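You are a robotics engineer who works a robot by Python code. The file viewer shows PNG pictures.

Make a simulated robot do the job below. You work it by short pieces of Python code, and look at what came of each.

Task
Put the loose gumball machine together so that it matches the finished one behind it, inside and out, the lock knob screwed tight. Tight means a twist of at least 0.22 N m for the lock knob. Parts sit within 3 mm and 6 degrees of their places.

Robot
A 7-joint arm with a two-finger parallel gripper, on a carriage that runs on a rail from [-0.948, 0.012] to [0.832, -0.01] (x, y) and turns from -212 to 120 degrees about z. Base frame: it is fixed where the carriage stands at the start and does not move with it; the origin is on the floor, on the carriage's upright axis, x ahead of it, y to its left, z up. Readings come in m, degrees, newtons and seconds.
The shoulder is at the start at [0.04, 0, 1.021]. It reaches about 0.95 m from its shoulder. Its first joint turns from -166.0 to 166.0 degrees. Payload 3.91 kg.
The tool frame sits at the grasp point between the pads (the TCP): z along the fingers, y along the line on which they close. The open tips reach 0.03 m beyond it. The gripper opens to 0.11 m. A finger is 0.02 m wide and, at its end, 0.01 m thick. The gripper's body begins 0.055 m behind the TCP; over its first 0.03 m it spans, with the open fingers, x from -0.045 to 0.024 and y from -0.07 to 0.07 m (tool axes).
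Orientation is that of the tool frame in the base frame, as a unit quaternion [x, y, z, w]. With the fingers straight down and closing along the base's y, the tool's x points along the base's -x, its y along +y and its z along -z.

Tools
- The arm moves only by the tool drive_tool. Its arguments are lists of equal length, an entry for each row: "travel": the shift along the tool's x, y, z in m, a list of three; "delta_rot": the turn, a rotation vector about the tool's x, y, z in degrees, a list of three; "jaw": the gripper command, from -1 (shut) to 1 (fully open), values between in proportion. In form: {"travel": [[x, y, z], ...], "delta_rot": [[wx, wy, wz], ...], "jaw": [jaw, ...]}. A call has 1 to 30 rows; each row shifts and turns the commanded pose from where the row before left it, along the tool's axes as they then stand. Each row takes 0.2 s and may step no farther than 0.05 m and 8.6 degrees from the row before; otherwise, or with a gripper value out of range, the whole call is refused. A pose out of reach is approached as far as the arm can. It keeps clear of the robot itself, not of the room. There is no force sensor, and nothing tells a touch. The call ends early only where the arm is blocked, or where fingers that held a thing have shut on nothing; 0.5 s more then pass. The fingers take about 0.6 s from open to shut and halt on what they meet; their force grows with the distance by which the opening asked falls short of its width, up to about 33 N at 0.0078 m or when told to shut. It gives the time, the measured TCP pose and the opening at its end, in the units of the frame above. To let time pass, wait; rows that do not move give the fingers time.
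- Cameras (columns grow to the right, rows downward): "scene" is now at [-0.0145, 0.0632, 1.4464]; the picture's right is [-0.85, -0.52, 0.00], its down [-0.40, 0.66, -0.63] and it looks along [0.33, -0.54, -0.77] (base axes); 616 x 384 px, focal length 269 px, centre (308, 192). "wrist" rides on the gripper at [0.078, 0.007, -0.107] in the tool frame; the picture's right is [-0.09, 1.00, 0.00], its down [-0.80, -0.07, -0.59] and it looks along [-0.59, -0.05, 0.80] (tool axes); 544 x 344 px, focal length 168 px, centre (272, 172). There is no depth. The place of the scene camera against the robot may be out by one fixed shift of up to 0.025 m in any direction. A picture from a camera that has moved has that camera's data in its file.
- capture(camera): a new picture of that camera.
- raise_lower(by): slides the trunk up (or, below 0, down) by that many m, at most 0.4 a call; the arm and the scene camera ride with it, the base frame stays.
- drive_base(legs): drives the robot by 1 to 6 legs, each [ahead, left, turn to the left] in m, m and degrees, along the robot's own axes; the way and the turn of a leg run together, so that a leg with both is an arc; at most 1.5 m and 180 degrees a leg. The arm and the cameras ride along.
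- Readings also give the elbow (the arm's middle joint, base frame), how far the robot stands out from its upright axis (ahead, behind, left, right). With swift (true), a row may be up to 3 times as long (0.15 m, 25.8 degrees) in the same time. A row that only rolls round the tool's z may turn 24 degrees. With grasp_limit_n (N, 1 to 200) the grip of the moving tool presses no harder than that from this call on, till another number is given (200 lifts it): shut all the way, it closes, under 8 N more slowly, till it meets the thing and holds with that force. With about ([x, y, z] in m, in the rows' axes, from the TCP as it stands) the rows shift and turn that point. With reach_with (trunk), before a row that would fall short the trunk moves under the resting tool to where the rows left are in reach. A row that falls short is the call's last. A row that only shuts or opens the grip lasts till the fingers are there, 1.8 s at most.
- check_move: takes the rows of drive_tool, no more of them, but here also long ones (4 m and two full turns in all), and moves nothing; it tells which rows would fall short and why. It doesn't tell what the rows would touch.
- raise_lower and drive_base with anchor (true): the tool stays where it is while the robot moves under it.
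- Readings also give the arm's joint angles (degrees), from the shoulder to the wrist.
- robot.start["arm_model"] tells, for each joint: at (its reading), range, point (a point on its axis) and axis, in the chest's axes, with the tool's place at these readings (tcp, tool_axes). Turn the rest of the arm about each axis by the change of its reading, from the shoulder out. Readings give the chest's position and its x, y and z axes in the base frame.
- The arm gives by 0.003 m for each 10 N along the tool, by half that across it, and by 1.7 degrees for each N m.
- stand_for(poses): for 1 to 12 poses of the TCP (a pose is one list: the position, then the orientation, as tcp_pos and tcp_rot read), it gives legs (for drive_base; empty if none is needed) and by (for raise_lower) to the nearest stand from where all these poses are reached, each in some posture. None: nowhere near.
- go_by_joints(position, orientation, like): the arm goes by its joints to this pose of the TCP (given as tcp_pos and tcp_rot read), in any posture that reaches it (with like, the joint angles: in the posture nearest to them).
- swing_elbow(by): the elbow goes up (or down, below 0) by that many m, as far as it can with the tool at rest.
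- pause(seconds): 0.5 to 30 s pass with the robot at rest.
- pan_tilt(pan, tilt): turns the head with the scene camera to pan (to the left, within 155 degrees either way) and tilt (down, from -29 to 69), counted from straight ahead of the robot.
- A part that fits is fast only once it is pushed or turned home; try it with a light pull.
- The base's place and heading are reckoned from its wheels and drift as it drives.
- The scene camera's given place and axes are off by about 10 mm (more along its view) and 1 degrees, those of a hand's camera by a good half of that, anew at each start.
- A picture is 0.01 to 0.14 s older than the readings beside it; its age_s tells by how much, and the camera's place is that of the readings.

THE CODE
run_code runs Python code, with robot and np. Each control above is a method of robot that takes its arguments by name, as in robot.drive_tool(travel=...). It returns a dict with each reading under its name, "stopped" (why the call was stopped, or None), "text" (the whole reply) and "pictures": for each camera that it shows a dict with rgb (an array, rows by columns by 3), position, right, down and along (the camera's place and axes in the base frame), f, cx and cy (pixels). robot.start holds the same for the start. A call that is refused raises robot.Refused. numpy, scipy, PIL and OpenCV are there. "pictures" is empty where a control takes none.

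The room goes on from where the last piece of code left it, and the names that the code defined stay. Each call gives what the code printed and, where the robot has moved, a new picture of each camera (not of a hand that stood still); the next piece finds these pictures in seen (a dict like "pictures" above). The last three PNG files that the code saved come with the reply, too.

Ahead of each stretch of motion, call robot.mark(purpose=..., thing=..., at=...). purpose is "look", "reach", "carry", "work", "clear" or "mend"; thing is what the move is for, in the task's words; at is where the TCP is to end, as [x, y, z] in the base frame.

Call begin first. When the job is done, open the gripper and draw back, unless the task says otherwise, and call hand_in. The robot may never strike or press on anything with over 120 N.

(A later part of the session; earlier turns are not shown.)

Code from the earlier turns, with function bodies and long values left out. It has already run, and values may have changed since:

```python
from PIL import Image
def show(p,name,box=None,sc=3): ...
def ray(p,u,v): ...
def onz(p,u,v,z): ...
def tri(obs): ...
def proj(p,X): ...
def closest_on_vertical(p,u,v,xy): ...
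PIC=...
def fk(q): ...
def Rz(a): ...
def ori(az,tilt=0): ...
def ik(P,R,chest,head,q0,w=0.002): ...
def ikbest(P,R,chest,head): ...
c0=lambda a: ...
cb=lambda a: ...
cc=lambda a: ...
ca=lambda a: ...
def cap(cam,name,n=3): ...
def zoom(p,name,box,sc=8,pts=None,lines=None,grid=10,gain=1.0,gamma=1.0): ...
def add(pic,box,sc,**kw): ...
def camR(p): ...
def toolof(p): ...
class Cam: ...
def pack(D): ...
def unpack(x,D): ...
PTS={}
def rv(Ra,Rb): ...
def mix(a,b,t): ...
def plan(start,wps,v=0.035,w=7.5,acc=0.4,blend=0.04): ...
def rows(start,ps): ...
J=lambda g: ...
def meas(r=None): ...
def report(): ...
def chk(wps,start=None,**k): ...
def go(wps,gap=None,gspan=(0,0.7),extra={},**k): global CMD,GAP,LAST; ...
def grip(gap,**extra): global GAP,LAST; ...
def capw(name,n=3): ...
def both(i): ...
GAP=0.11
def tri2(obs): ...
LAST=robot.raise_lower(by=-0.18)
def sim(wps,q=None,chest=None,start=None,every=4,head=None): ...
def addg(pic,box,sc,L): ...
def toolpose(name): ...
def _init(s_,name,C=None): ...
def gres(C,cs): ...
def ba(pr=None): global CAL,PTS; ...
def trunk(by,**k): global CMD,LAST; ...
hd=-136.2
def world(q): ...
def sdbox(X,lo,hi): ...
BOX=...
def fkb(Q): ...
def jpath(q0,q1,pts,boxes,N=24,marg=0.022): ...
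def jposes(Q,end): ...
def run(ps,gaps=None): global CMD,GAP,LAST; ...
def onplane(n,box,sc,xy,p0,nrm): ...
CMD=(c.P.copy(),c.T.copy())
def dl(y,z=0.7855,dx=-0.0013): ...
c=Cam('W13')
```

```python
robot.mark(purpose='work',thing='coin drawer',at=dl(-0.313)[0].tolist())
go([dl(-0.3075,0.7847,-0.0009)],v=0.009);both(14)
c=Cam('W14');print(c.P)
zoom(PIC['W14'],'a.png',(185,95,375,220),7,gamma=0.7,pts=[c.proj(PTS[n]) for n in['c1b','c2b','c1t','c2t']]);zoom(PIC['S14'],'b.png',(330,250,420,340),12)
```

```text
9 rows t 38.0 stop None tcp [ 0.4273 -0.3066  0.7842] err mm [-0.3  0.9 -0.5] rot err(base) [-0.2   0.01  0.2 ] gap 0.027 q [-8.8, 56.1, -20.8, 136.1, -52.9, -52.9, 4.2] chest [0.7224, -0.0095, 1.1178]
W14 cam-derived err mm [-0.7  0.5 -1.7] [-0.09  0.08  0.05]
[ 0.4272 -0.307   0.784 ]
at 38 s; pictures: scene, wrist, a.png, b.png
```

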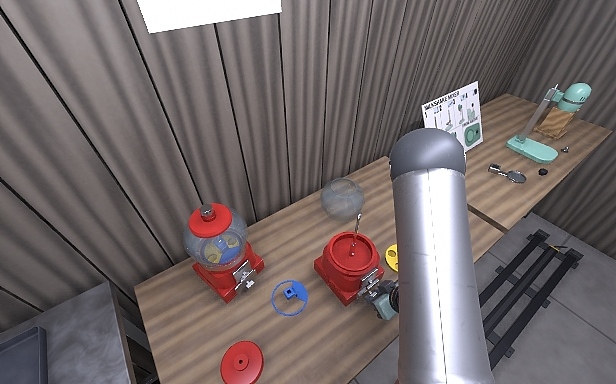

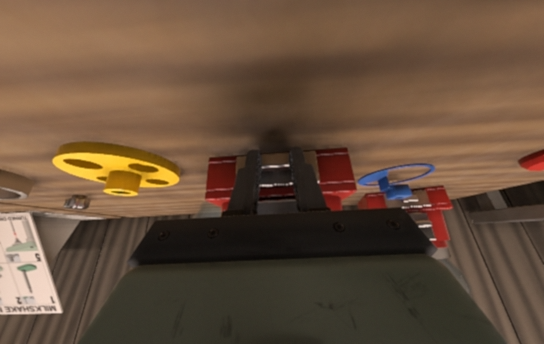

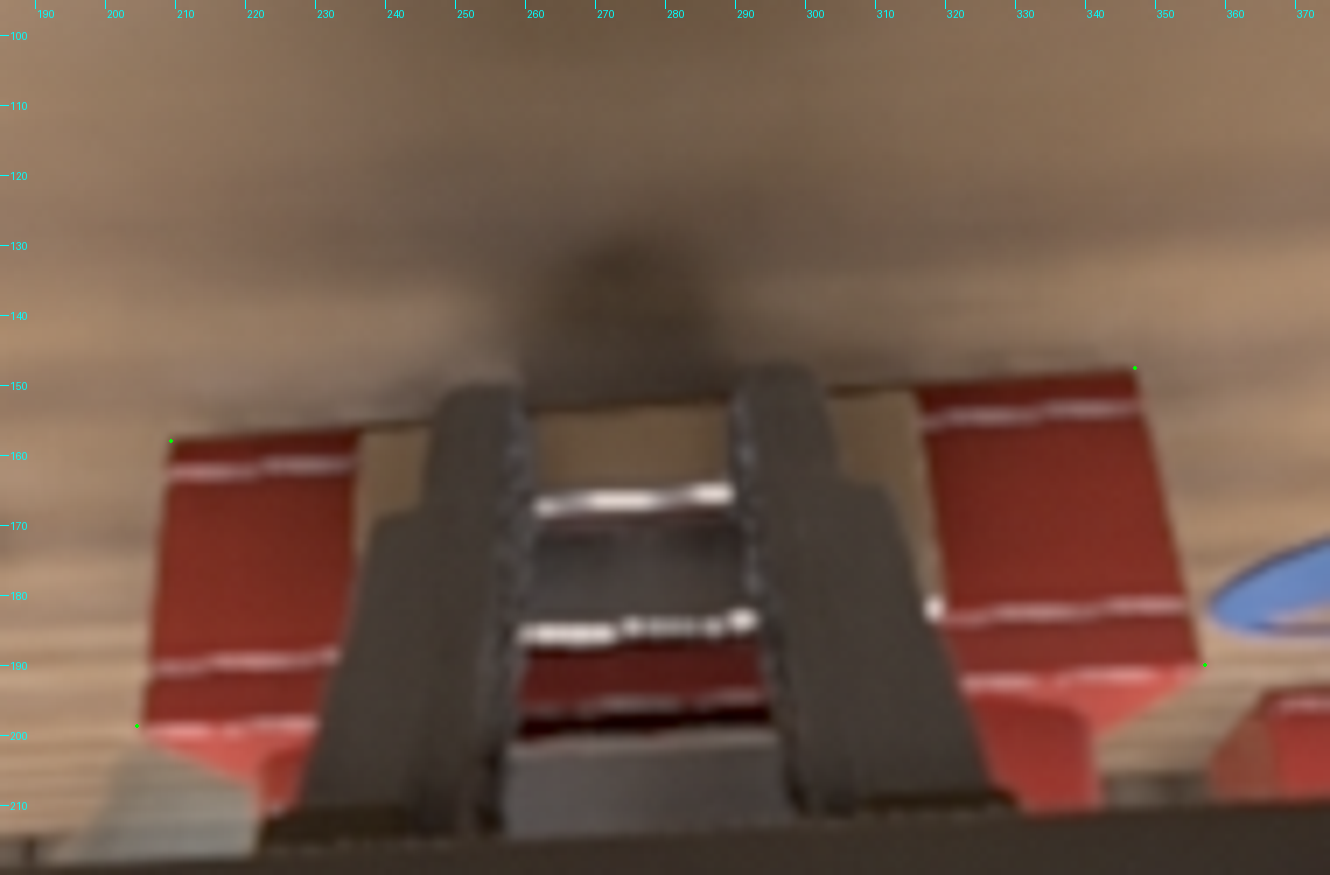

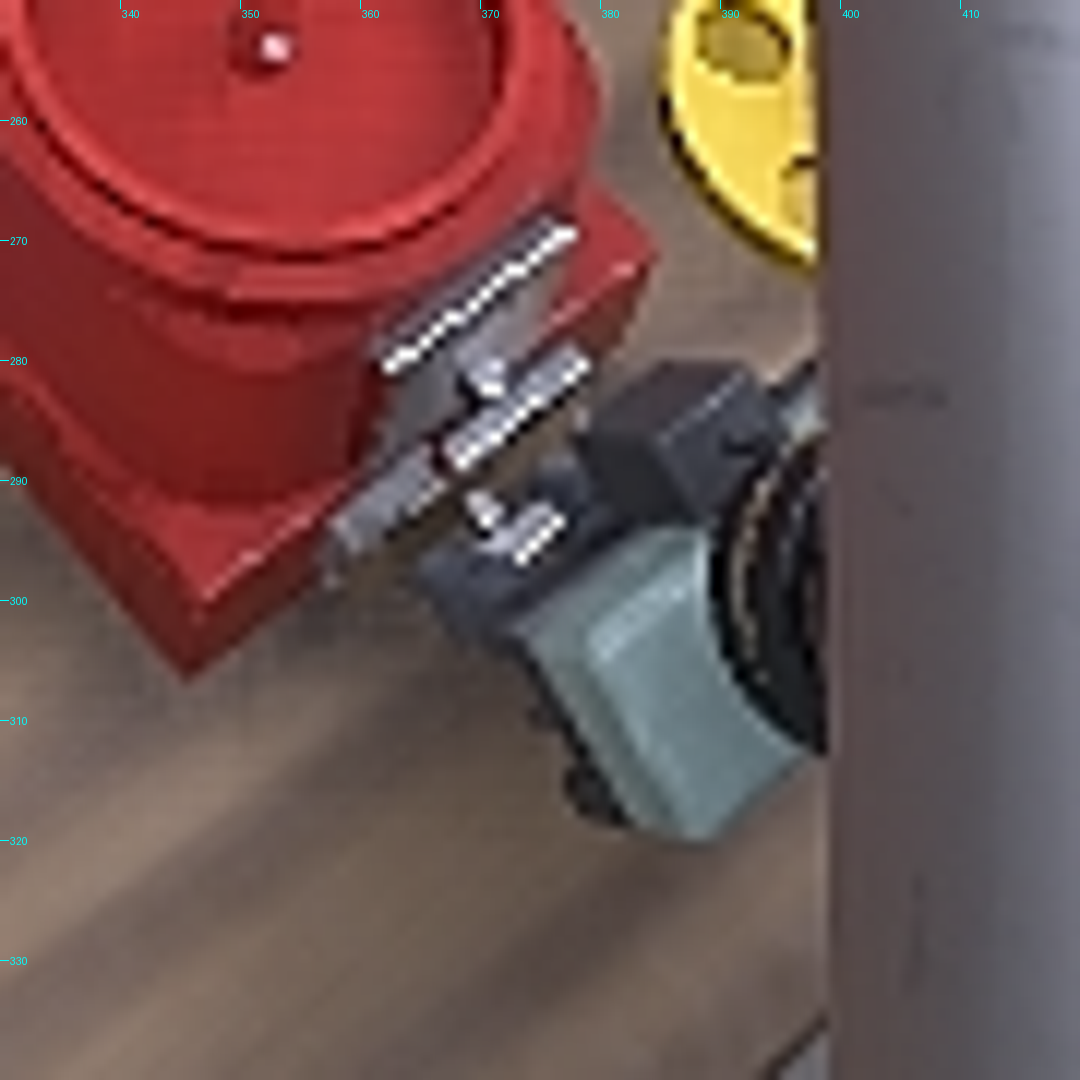

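```python
go([dl(-0.3165,0.7842,-0.0009)],v=0.004);both(15)
c=Cam('W15');print(c.P)
zoom(PIC['W15'],'a.png',(185,95,375,220),7,gamma=0.7,pts=[c.proj(PTS[n]) for n in['c1b','c2b','c1t','c2t']]);zoom(PIC['S15'],'b.png',(330,250,420,340),12);zoom(PIC['S15'],'c.png',(190,230,280,320),12)
```

```text
3 rows t 38.8 stop None tcp [ 0.4265 -0.3135  0.7842] err mm [-0.9  3.   0. ] rot err(base) [ 0.15  0.07 -0.16] gap 0.027 q [-9.4, 55.8, -20.2, 135.4, -52.4, -51.6, 5.1] chest [0.7225, -0.0091, 1.1178]
W15 cam-derived err mm [-1.3  2.4  0.4] [ 0.08  0.06 -0.1 ]
[ 0.4263 -0.3138  0.7844]
at 39 s; pictures: scene, wrist, a.png, b.png, c.png
```

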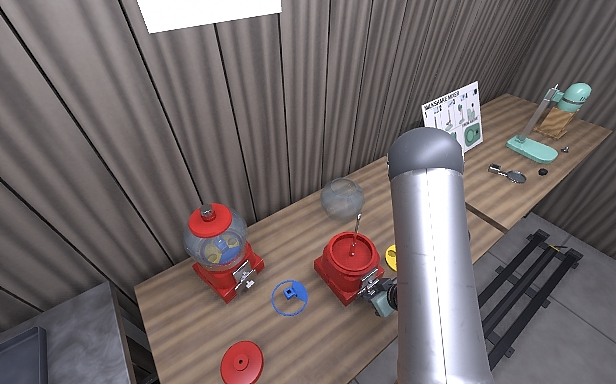

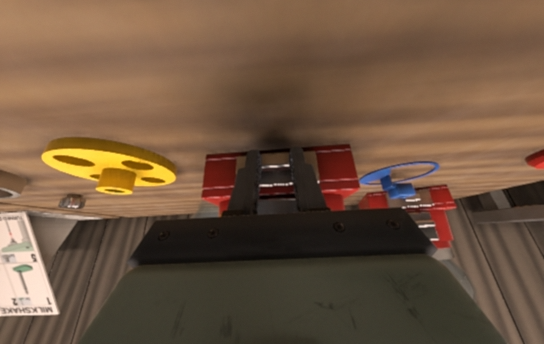

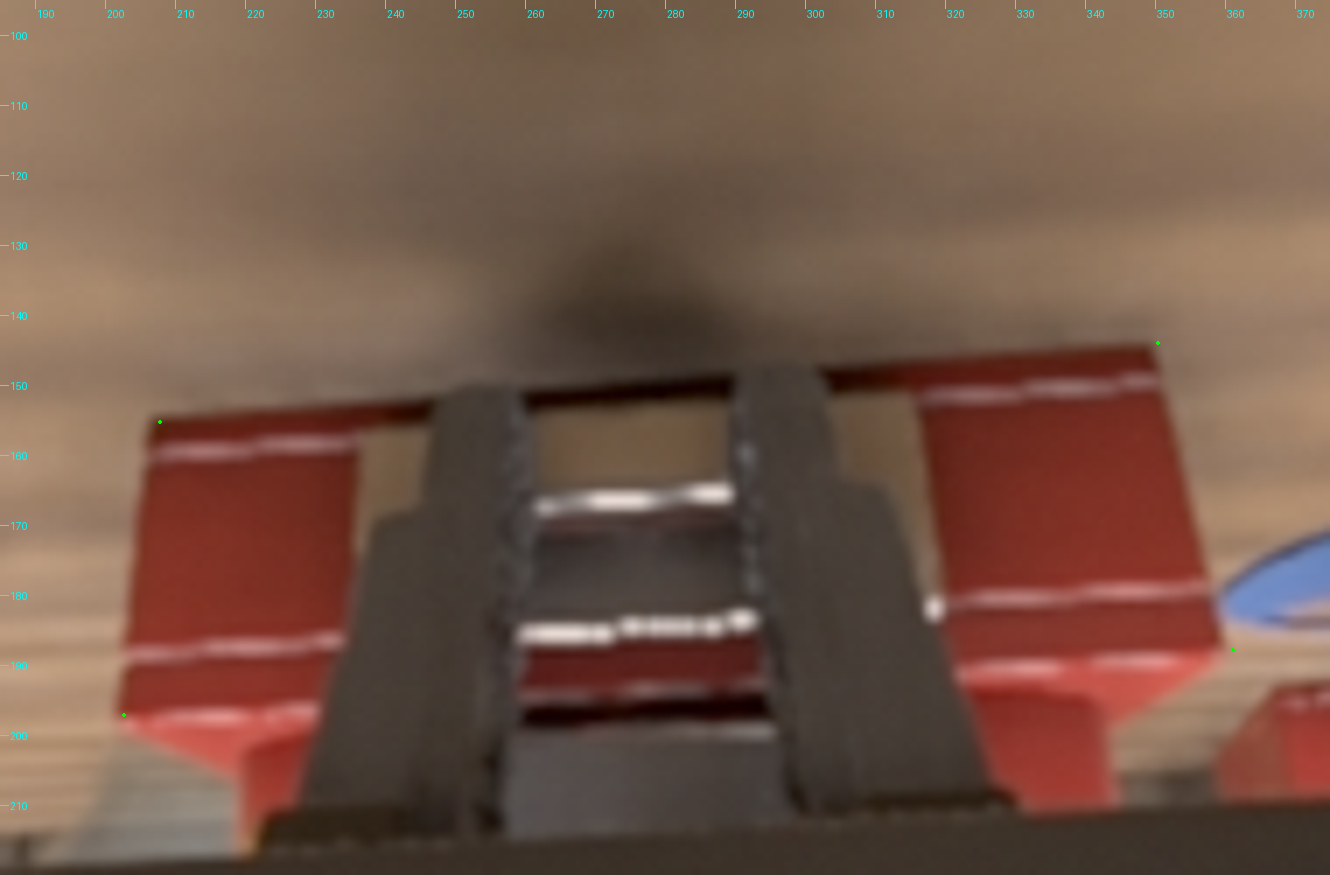

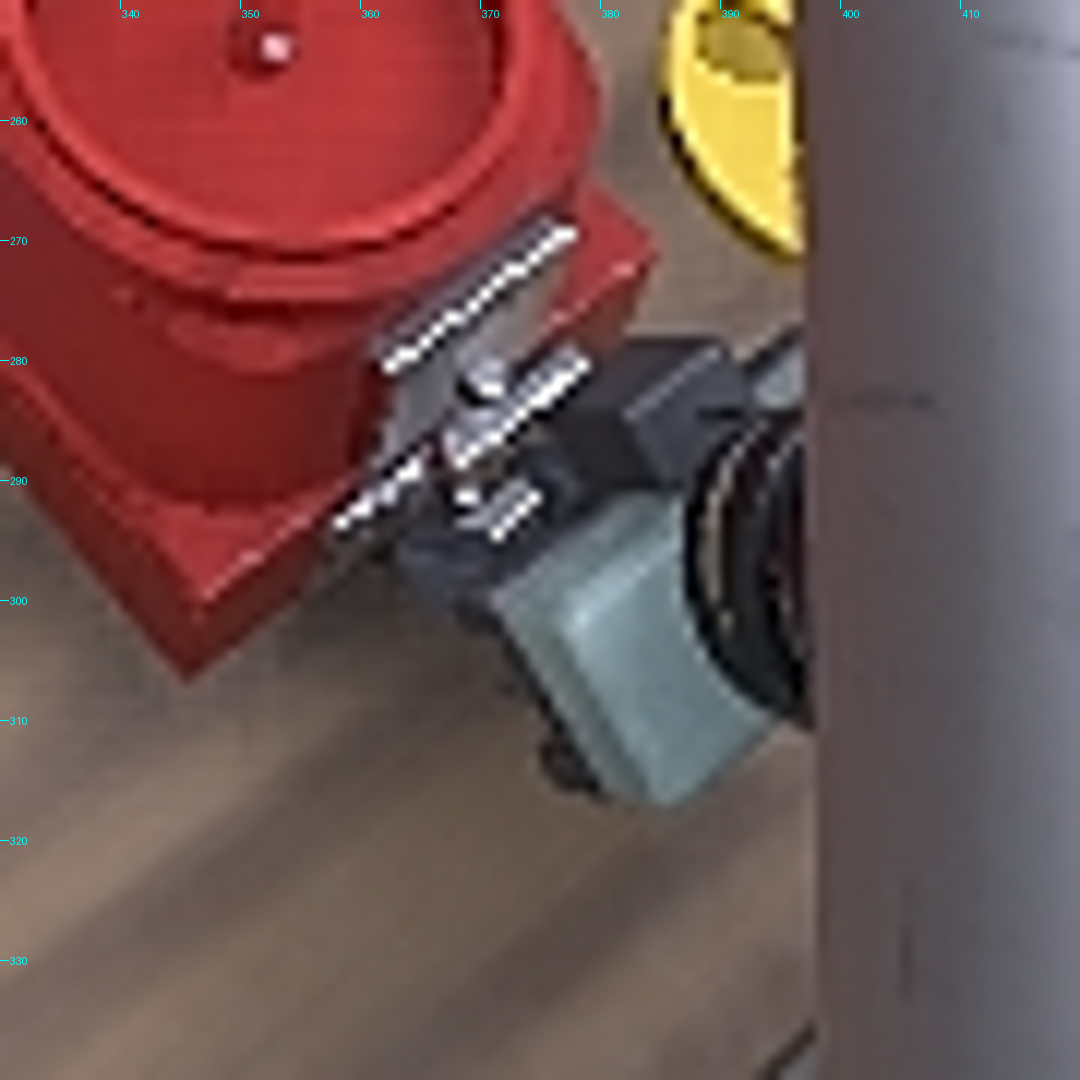

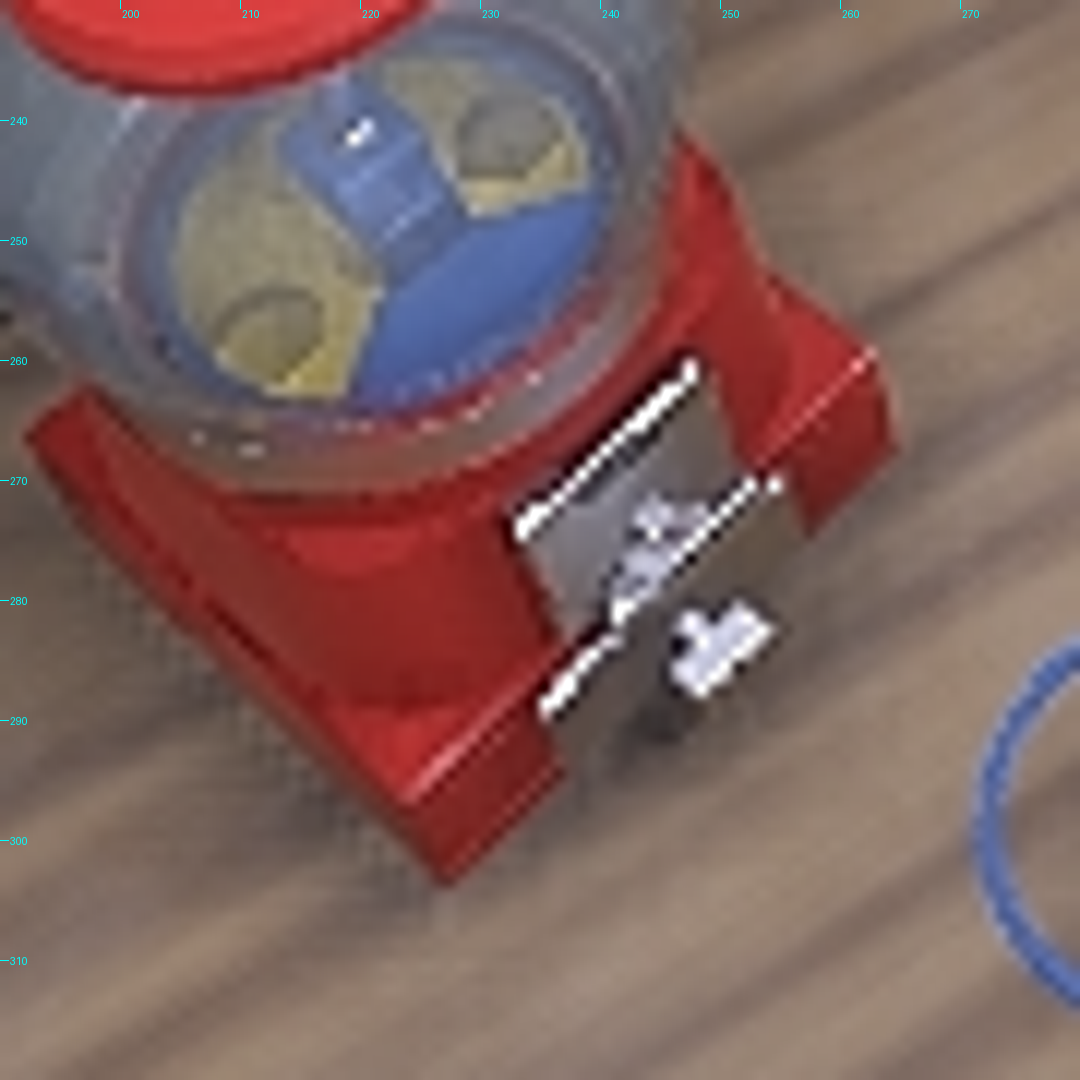

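```python
robot.mark(purpose='work',thing='coin drawer',at=dl(-0.3125)[0].tolist())
go([dl(-0.3125,0.7842,-0.0009)],v=0.004);both(16)
c=Cam('W16');print(c.P)
zoom(PIC['W16'],'a.png',(185,95,375,220),7,gamma=0.7,pts=[c.proj(PTS[n]) for n in['c1b','c2b','c1t','c2t']])
from scipy.ndimage import map_coordinates
def redw(n,v):
    a=PIC[n]['rgb'];x=(a[...,0]-a[...,1])[v-3:v+4].mean(0)
    def cr(i0,i1,st):
        th=(x[i0]+x[i0:i1:st].max())/2
        for i in range(i0,i1,st):
            if x[i+st]>th: return i+.5+st*(th-x[i])/(x[i+st]-x[i])
    return cr(192,215,1),cr(358,340,-1)
for n in['W14','W15','W16']: l=redw(n,172)[0];r_=redw(n,162)[1];print(n,l,r_,r_-l)
```

```text
2 rows t 39.5 stop None tcp [ 0.4268 -0.3136  0.7841] err mm [-0.7 -1.1 -0.1] rot err(base) [-0.13  0.04  0.02] gap 0.027 q [-9.1, 56.0, -20.3, 135.5, -52.6, -52.2, 4.6] chest [0.7223, -0.0094, 1.1177]
W16 cam-derived err mm [-0.4 -0.4 -1.4] [-0.18  0.02 -0.02]
[ 0.4271 -0.313   0.7837]
W14 208.01829268292684 350.5861244019139 142.56783171898704
W15 204.55180180180182 353.9786324786325 149.4268306768307
W16 204.62708333333333 353.0945945945946 148.46751126126125
at 40 s; pictures: scene, wrist, a.png
```

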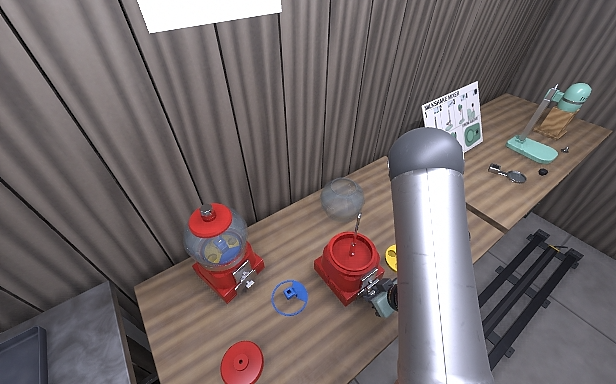

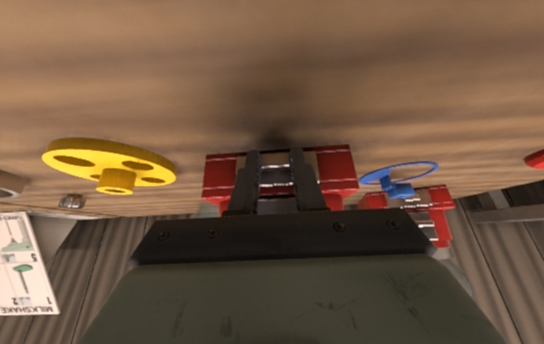

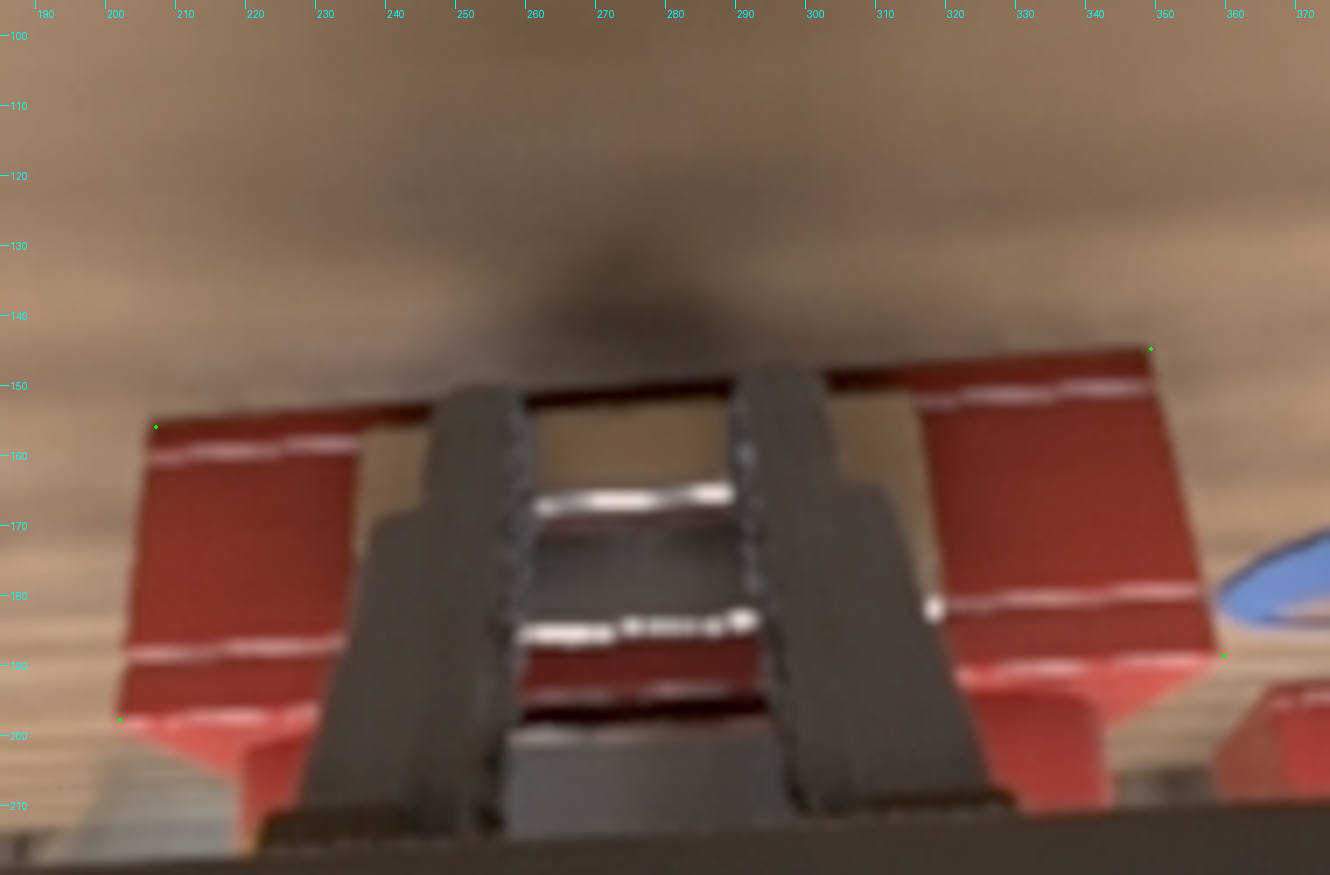

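```python
def circ(c,r,n=72,a0=0,a1=360):
    a=np.radians(np.linspace(a0,a1,n));return np.array(c)+r*np.stack([np.cos(a),np.sin(a),0*a],1)
def sph(cam,c,r,n=72):
    d=np.array(c)-cam.o;L=np.linalg.norm(d);d/=L;u=np.cross(d,[0,0,1.]);u/=np.linalg.norm(u);v=np.cross(d,u);a=np.linspace(0,2*np.pi,n)
    return cam.proj(np.array(c)-d*r*r/L+r*np.sqrt(1-(r/L)**2)*(np.outer(np.cos(a),u)+np.outer(np.sin(a),v)))
def tile(ims,name,cols=3):
    w=max(i.width for i in ims);h=max(i.height for i in ims);o=Image.new('RGB',(w*min(cols,len(ims)),h*((len(ims)+cols-1)//cols)))
    for k,i in enumerate(ims): o.paste(i,(k%cols*w,k//cols*h))
    o.save(name)
def around(n,X,h):
    u=Cam(n).proj(X);return (int(u[0]-h),int(u[1]-h),int(u[0]-h)+2*h,int(u[1]-h)+2*h)
g=PTS['globetop'];print(g);gc=np.r_[g[:2],0.803]
tile([zoom(PIC[n],None,around(n,gc,h),480/(2*h),grid=0,gamma=0.9) for n,h in[('S0',32),('S1',32),('S2',32),('S10',30),('W2',30),('W3',55)]],'a.png')
tile([zoom(PIC[n],None,around(n,gc,h),480/(2*h),grid=0,gamma=0.9,lines=[sph(Cam(n),gc,0.082),Cam(n).proj(circ(g,0.045)),Cam(n).proj(circ(np.r_[g[:2],0.744],0.055))]) for n,h in[('S0',32),('S1',32),('S2',32),('S10',30),('W2',30),('W3',55)]],'b.png')
for n,box,sc,a,b in[('W2',(330,25),7,(582,352),(398,570)),('S15',(190,230),12,(270,335),(510,140)),('S1',(125,90),8,(325,545),(515,495))]:
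    A=onplane(n,box,sc,a,[0,0,0.872],[0,0,1]);B=onplane(n,box,sc,b,[0,0,0.872],[0,0,1]);print(A,B,np.degrees(np.arctan2(*(A-B)[[1,0]])))
d=PTS['f2b']-PTS['f1b'];print(np.degrees(np.arctan2(d[1],d[0])))
```

```text
[ 0.2624 -0.6435  0.8689]
[ 0.7541 -0.6442  0.872 ] [ 0.6842 -0.6616  0.872 ] 13.956546650410873
[ 0.7576 -0.6441  0.872 ] [ 0.688  -0.6607  0.872 ] 13.455105871871112
[ 0.7559 -0.642   0.872 ] [ 0.6872 -0.6585  0.872 ] 13.531050033710299
15.038708958786245
at 40 s; pictures: a.png, b.png
```

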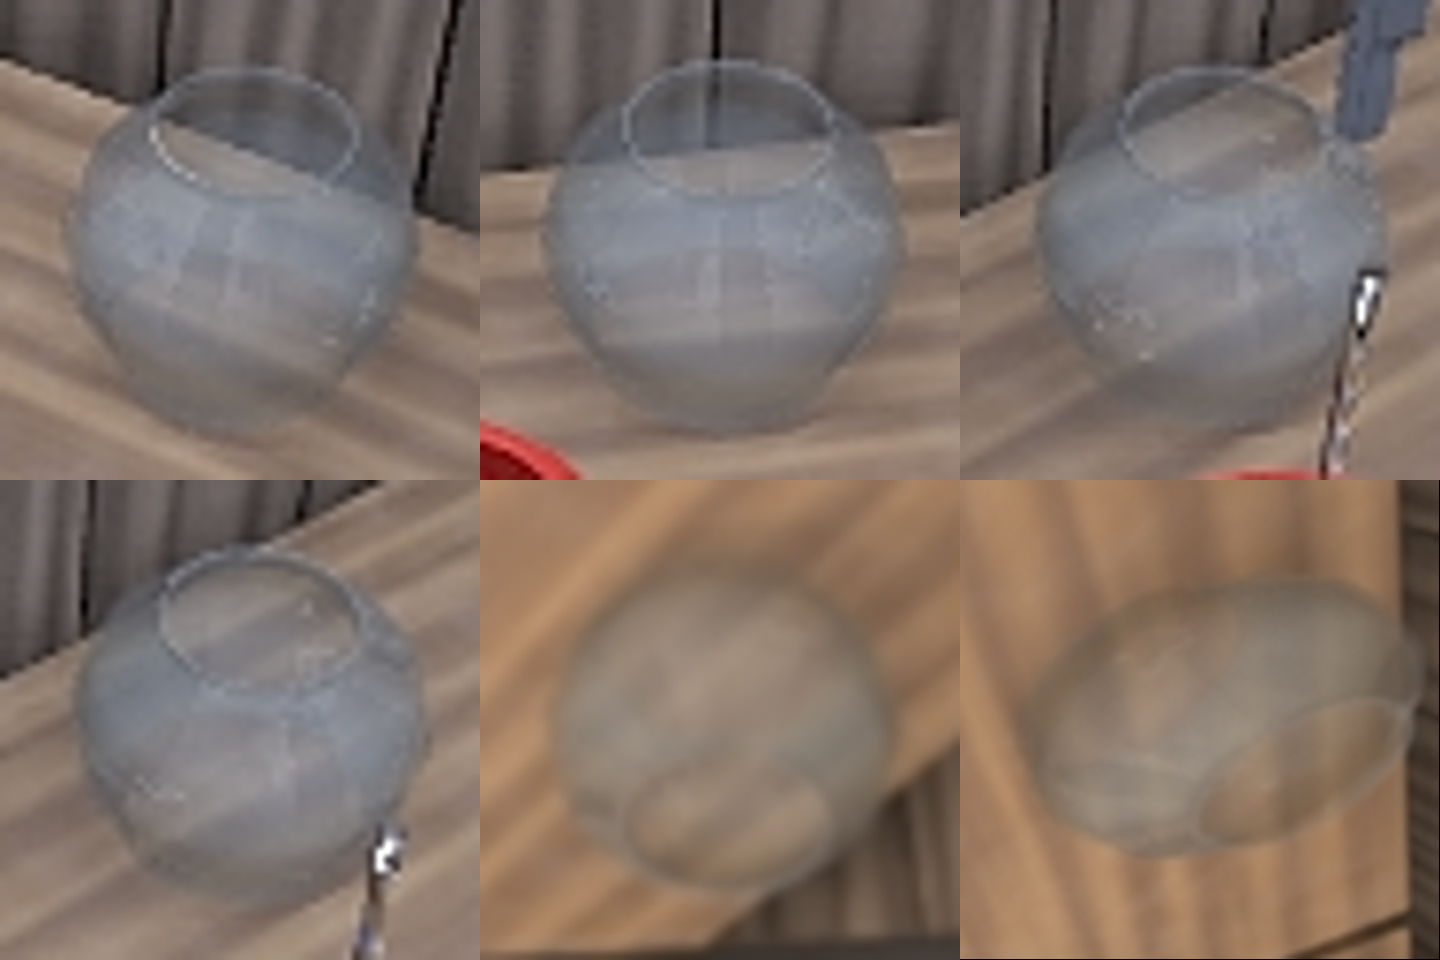

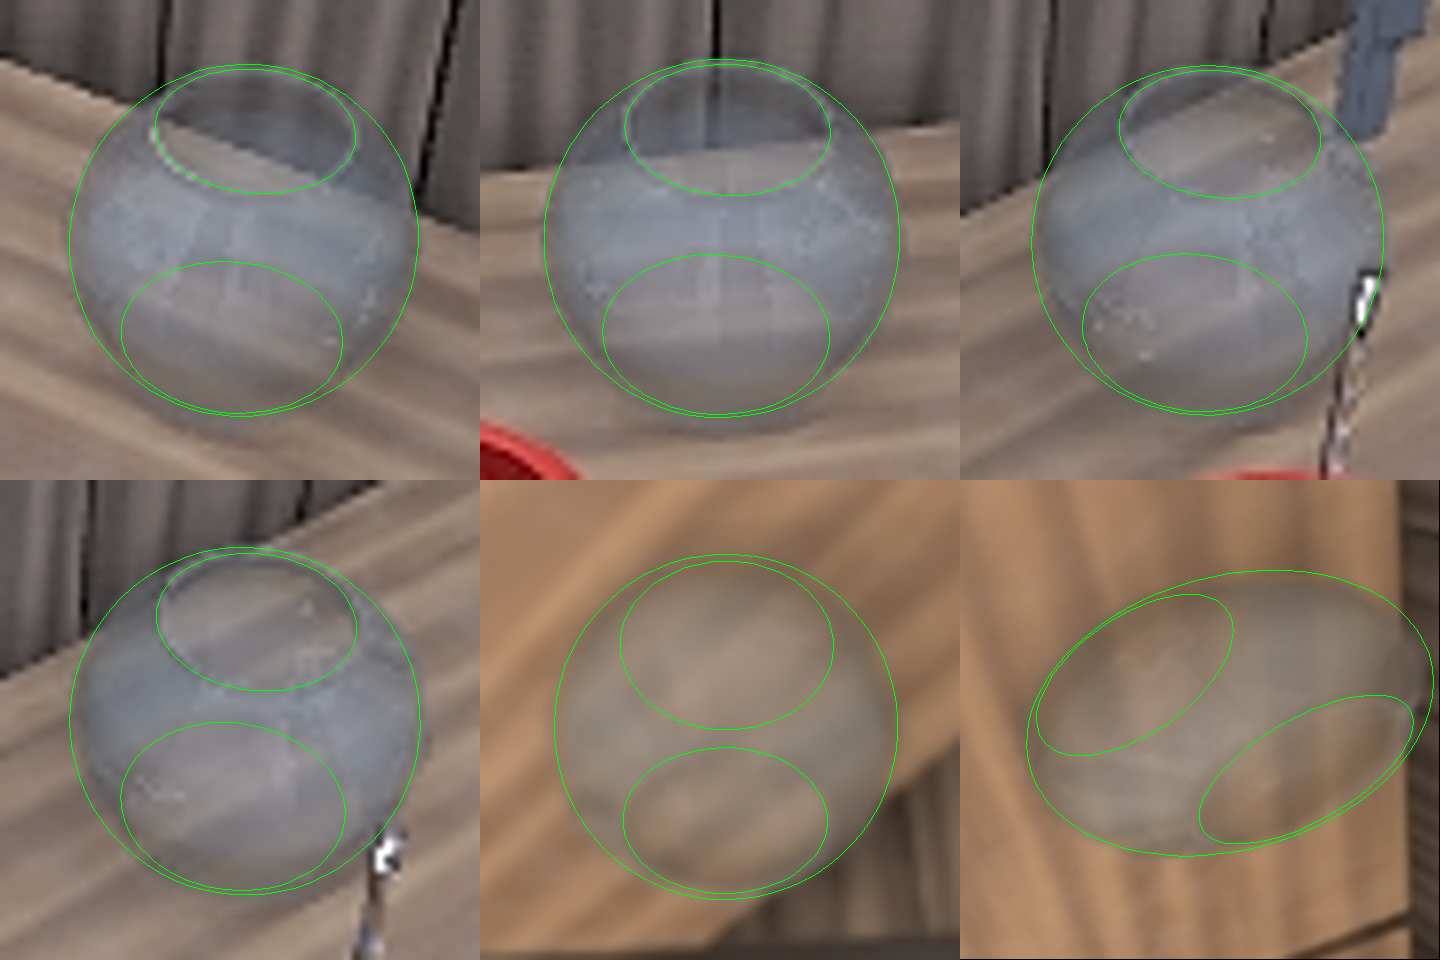

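```python
ch=np.array(LAST['chest position']);q0=np.array(LAST['joint angles'])
HUB=np.array([0.2484,-0.3508,0.769]);ROD=np.array([0.4265,-0.4245,0])
for az in(-40,-50,-68):
    R=ori(az,45);print(az,ik(HUB-R[:,2]*0.023,R,ch,hd,[28,67,0,88,49,65,25]))
    R=ori(az-22.8,45)
    for z in(1.09,0.888): print('   ',ik(ROD+[0,0,z]-R[:,2]*0.023,R,ch,hd,[20,37,0,118,79,55,25]))
GP=np.array([[x,y,z] for x,z in[(-0.045,-0.055),(0.024,-0.055),(-0.055,-0.11),(0.03,-0.1)] for y in(-0.07,0,0.07)]+[[0,y,0.03] for y in(-0.035,0.035)]+[[0.095,0.007,-0.11]]+[[x,y,-0.2] for x,y in[(.05,0),(-.05,0),(0,.05),(0,-.05)]])
RODB=([0.42,-0.43,0.7],[0.433,-0.418,1.045])
Rw=ori(-50,45);end=(HUB-Rw[:,2]*0.06+[0,0,0.03],Rw)
st=(dl(-0.28,0.815)[0],CMD[1]);qs,e=ik(*st,ch,hd,q0,w=0);print(qs,e)
q1,e=ik(*end,ch,hd,[28,67,0,88,49,65,25]);print(q1,e)
Q=jpath(qs,q1,GP,BOX+[RODB],N=20,marg=0.03)
C0=CMD;CMD=st;ps=jposes(Q,end);CMD=C0
for q,(p,R) in zip(Q[1:],ps): print(q.round(),p,[round(float(sdbox(p+GP@R.T,*b).min()),3) for b in BOX])
ps=[mix(CMD,st,0.3),mix(CMD,st,0.75)]+ps
tr,dr=rows(CMD,ps);print(np.linalg.norm(tr,axis=1).max(),np.linalg.norm(dr,axis=1).max())
r=robot.check_move(travel=tr,delta_rot=dr,jaw=[0]*len(tr));print(r['text'])
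```

```text
-40 (array([23.5264, 70.9561, -0.    , 74.645 , 41.7302, 67.3321, 32.1166]), np.float64(1.4057108428095867e-11))
    (array([  8.1908,  14.9465,   0.    , 119.2468,  58.1367,  55.4512,  59.4411]), np.float64(6.499978009923528e-11))
    (array([  8.1897,  40.5774,   0.    , 122.126 ,  80.955 ,  45.0987,  24.5297]), np.float64(1.8930620231458734e-12))
-50 (array([24.6859, 68.3794, -0.    , 81.4694, 49.0696, 60.9985, 32.4468]), np.float64(4.309055297964766e-11))
    (array([  7.2371,  11.5583,   0.    , 124.1269,  63.9473,  47.9503,  62.5624]), np.float64(3.4698156528265746e-10))
    (array([  7.236 ,  38.9401,   0.    , 127.1049,  94.8956,  42.0312,  19.8608]), np.float64(5.892526294928035e-13))
-68 (array([25.8053, 64.3016,  0.    , 93.2078, 65.8732, 50.6222, 29.5782]), np.float64(1.179725746223549e-10))
    (array([  3.2898,   6.0322,   0.    , 131.5746,  76.0524,  33.1776,  67.7144]), np.float64(9.824834147839243e-11))
    (array([  3.2889,  36.7219,   0.    , 134.766 , 123.9169,  39.7893,  10.0002]), np.float64(1.8681542827142865e-11))
[ -5.6229  50.6037 -22.7594 140.4767 -58.1838 -52.2843   3.5546] 3.3604272481143575e-13
[27.0585 62.3493 -0.     82.8742 45.7709 65.0664 35.2995] 2.8545875821618674e-11
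[ -5.  50. -22. 139. -56. -49.   5.] [ 0.4115 -0.2764  0.8117] [0.054, 0.04, 0.065, 0.043]
[ -3.  50. -21. 137. -53. -44.   8.] [ 0.3859 -0.2695  0.8077] [0.052, 0.047, 0.04, 0.037]
[ -1.  49. -20. 135. -49. -38.  12.] [ 0.3557 -0.2592  0.8048] [0.05, 0.048, 0.031, 0.033]
[  1.  49. -19. 132. -45. -31.  16.] [ 0.3244 -0.2462  0.8038] [0.049, 0.048, 0.042, 0.03]
[  3.  49. -18. 129. -40. -24.  19.] [ 0.2951 -0.232   0.8045] [0.052, 0.073, 0.03, 0.03]
[  5.  49. -17. 125. -35. -16.  23.] [ 0.2699 -0.2195  0.8056] [0.072, 0.092, 0.041, 0.03]
[  7.  49. -15. 122. -30.  -9.  26.] [ 0.2492 -0.2084  0.8072] [0.097, 0.107, 0.051, 0.031]
[  9.  49. -14. 118. -24.  -2.  29.] [ 0.2329 -0.1992  0.8093] [0.1, 0.123, 0.06, 0.033]
[ 11.  49. -13. 114. -19.   5.  32.] [ 0.2207 -0.1925  0.8118] [0.106, 0.14, 0.066, 0.035]
[ 12.  50. -12. 111. -13.  12.  34.] [ 0.2122 -0.1893  0.8146] [0.117, 0.158, 0.07, 0.038]
[ 14.  50. -10. 107.  -6.  19.  35.] [ 0.2066 -0.1903  0.8178] [0.132, 0.157, 0.069, 0.041]
[ 16.  51.  -9. 103.   0.  26.  36.] [ 0.2032 -0.1959  0.8217] [0.128, 0.162, 0.064, 0.046]
[18. 52. -8. 99.  7. 32. 37.] [ 0.2012 -0.2063  0.8265] [0.126, 0.173, 0.054, 0.051]
[20. 52. -7. 96. 14. 39. 37.] [ 0.2002 -0.2211  0.8322] [0.132, 0.188, 0.041, 0.058]
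[21. 53. -5. 92. 20. 45. 37.] [ 0.2003 -0.2393  0.8382] [0.143, 0.205, 0.03, 0.066]
[23. 55. -4. 89. 27. 50. 37.] [ 0.2025 -0.2597  0.8427] [0.155, 0.188, 0.03, 0.071]
[24. 57. -3. 87. 33. 55. 36.] [ 0.2081 -0.2788  0.8429] [0.138, 0.17, 0.032, 0.073]
[25. 59. -2. 85. 39. 60. 36.] [ 0.2139 -0.296   0.8421] [0.118, 0.155, 0.033, 0.074]
[26. 61. -1. 84. 43. 63. 36.] [ 0.2185 -0.3098  0.8415] [0.104, 0.144, 0.034, 0.076]
[27. 62. -0. 83. 46. 65. 35.] [ 0.2211 -0.3183  0.8414] [0.096, 0.139, 0.035, 0.077]
0.033867562506683414 10.453676595037095
every row is in reach
at 40 s; pictures: scene, wrist
```

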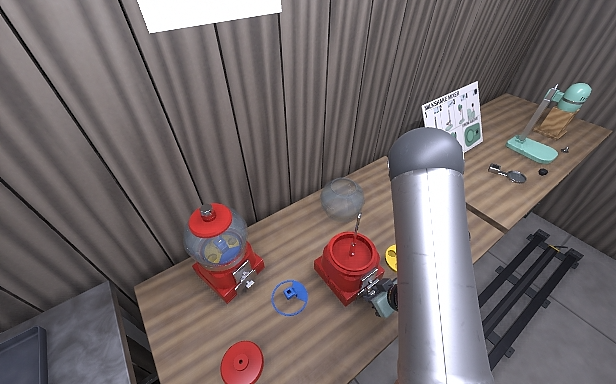

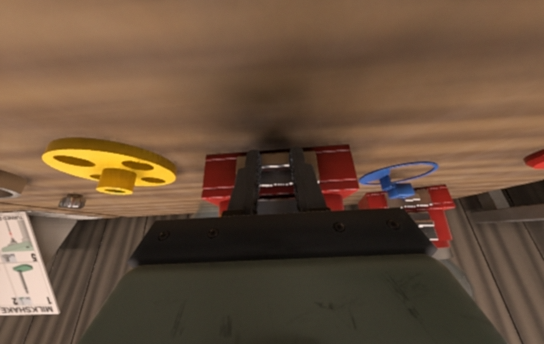

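```python
def chkps(ps,probe=True,maxn=26):
    if len(ps)>maxn: ps=[ps[i] for i in np.linspace(0,len(ps)-1,maxn).round().astype(int)]
    tr,dr=rows(CMD,ps)
    if probe: tr+=[[0,0,0]]*2;dr+=[[0,0,90],[0,0,-180]]
    r=robot.check_move(travel=tr,delta_rot=dr,jaw=[J(GAP)]*len(tr));print(len(ps),r['text']);return r['text'].startswith('every')
for mid in[None,ps[9][1],ori(20,0)]:
    wps=[(*st,0.015,0.02)]+([] if mid is None else [([0.315,-0.28,0.845],mid,None,0.1)])+[end]
    pp=plan(CMD,wps,w=8);chkps(pp)
    print([round(min(float(sdbox(p+GP@R.T,*b).min()) for p,R in pp[3:]),3) for b in BOX])
```

```text
23 every row is in reach
[0.01, 0.005, 0.008, 0.04]
25 every row is in reach
[0.009, 0.02, 0.028, 0.049]
24 every row is in reach
[0.018, 0.018, 0.029, 0.048]
at 40 s; pictures: scene, wrist
```

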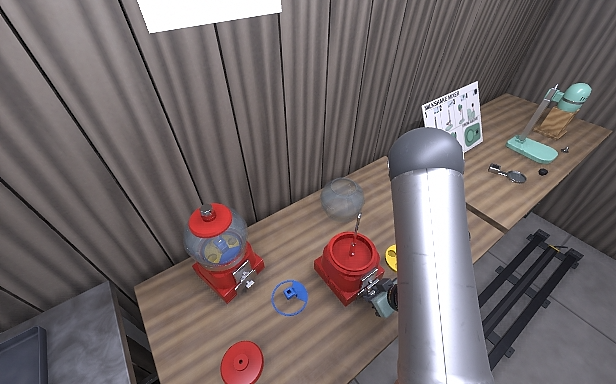

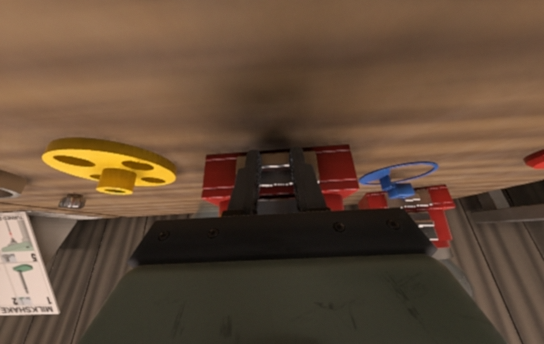

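```python
robot.mark(purpose='work',thing='coin drawer',at=dl(-0.314)[0].tolist())
go([dl(-0.3178,0.7842,-0.0009)],v=0.004);capw('W17');print(redw('W17',162)[1]-redw('W17',172)[0])
robot.mark(purpose='clear',thing='coin drawer',at=[0.428,-0.27,0.825])
run([dl(-0.315,0.7842,-0.0009),dl(-0.3145,0.7842,-0.0009),dl(-0.3145,0.7842,-0.0009)],[0.047]*3)
wps=[(dl(-0.268,0.83)[0],CMD[1],0.015,0.025),([0.32,-0.26,0.85],ori(20,0),None,0.1),end]
pp=plan(CMD,wps,w=8);ok=chkps(pp);print([round(min(float(sdbox(p+GP@R.T,*b).min()) for p,R in pp[3:]),3) for b in BOX])
if ok and LAST['finger_gap']>0.04:
    robot.mark(purpose='reach',thing='dispensing wheel',at=(HUB-Rw[:,2]*0.022).tolist())
    go(wps,w=8);both(18)
    show(PIC['W18'],'a.png',None,2.5);zoom(PIC['S18'],'b.png',(300,195,460,345),7)
```

```text
2 rows t 40.1 stop None tcp [ 0.4282 -0.3136  0.7833] err mm [ 0.8  4.2 -0.9] rot err(base) [ 0.15  0.07 -0.16] gap 0.027 q [-9.4, 55.8, -20.1, 135.4, -52.3, -51.5, 5.0] chest [0.7225, -0.009, 1.1178]
W17 cam-derived err mm [-0.1  2.8 -0.3] [ 0.11  0.03 -0.14]
149.4046938738836
t 40.9 stop None tcp [ 0.4281 -0.3133  0.7841] err mm [ 0.7  1.2 -0.1] rot err(base) [ 0.15  0.07 -0.16] gap 0.047 q [-9.3, 55.9, -20.1, 135.5, -52.3, -51.6, 4.9] chest [0.7224, -0.0094, 1.1178]
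25 every row is in reach
[0.029, 0.032, 0.031, 0.053]
25 rows t 47.2 stop None tcp [ 0.2213 -0.3188  0.8409] err mm [ 0.2 -0.5 -0.5] rot err(base) [-0.17  0.09  0.12] gap 0.047 q [46.5, 67.6, 30.7, 82.7, 14.7, 55.1, 54.5] chest [0.7223, -0.0094, 1.1185]
W18 cam-derived err mm [-0.1  1.2 -1.9] [-0.06  0.09  0.05]
at 47 s; pictures: scene, wrist, a.png, b.png
```

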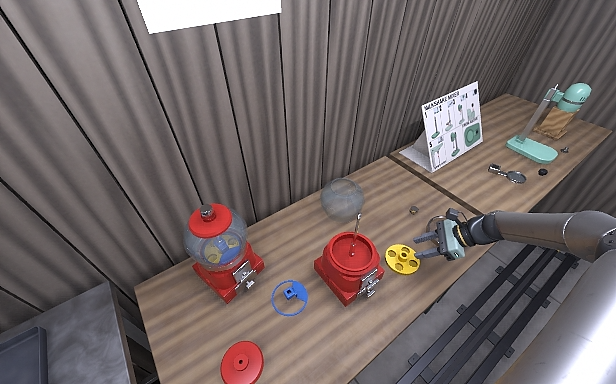

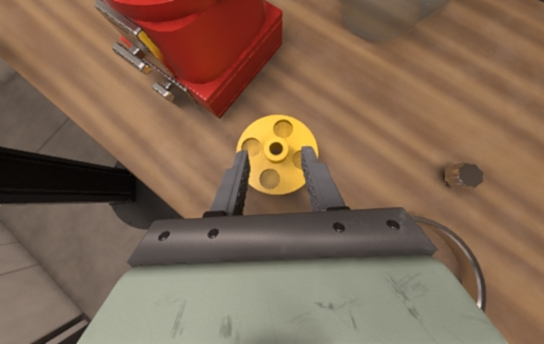

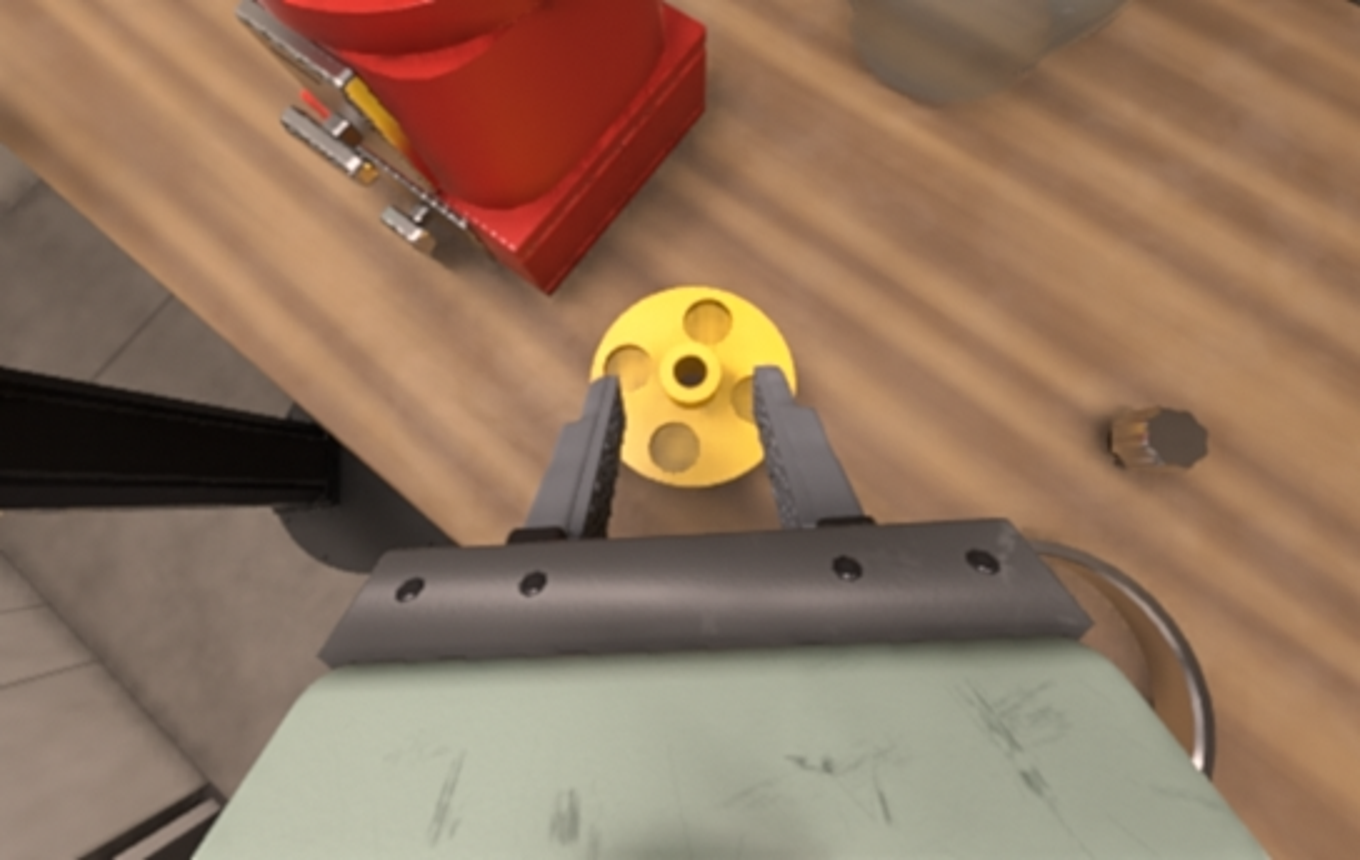

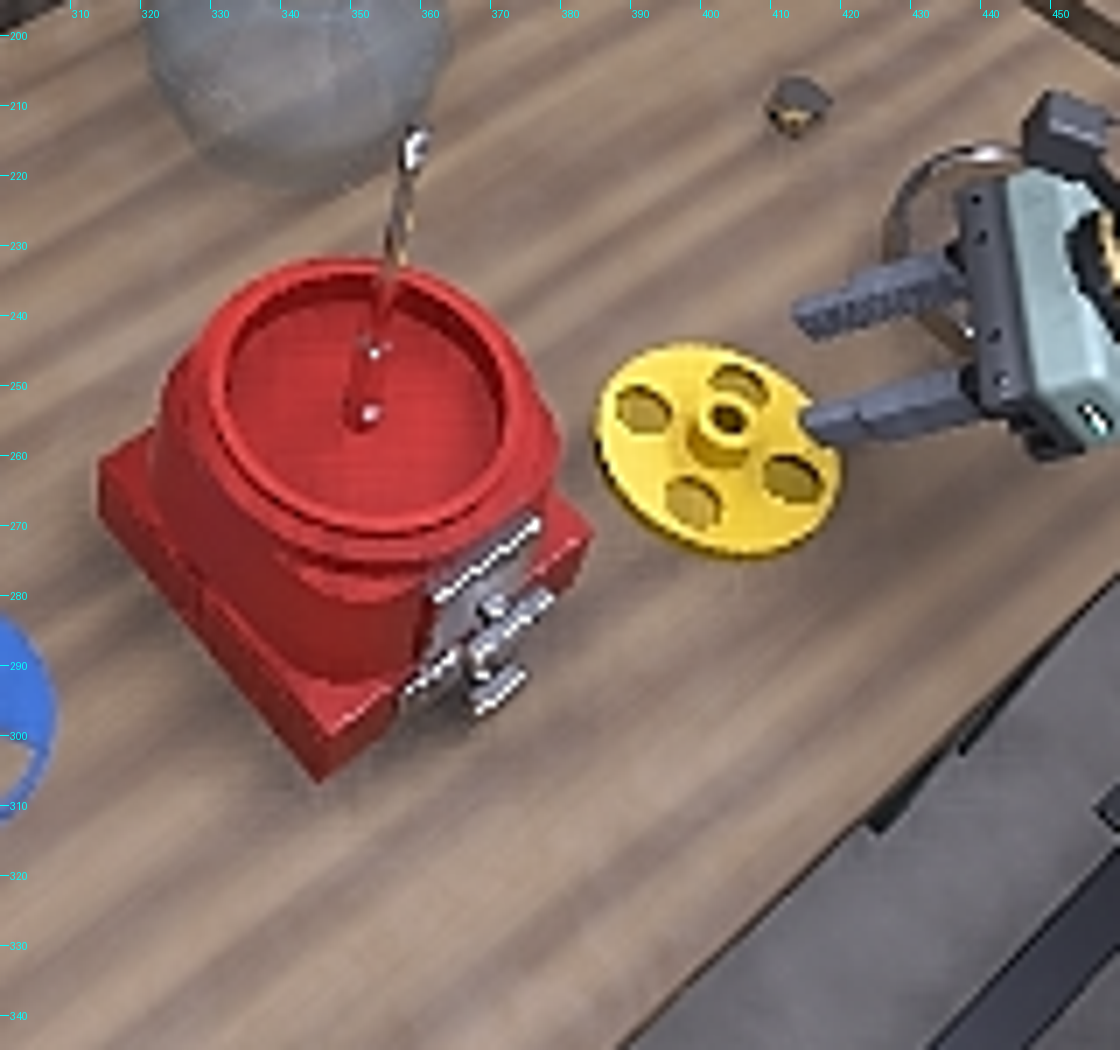

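```python
zoom(PIC['W18'],'a.png',(180,85,340,205),8);zoom(PIC['W18'],'b.png',(420,140,500,210),12);zoom(PIC['W14'],'c.png',(40,130,190,220),9)
```

```text
at 47 s; pictures: a.png, b.png, c.png
```

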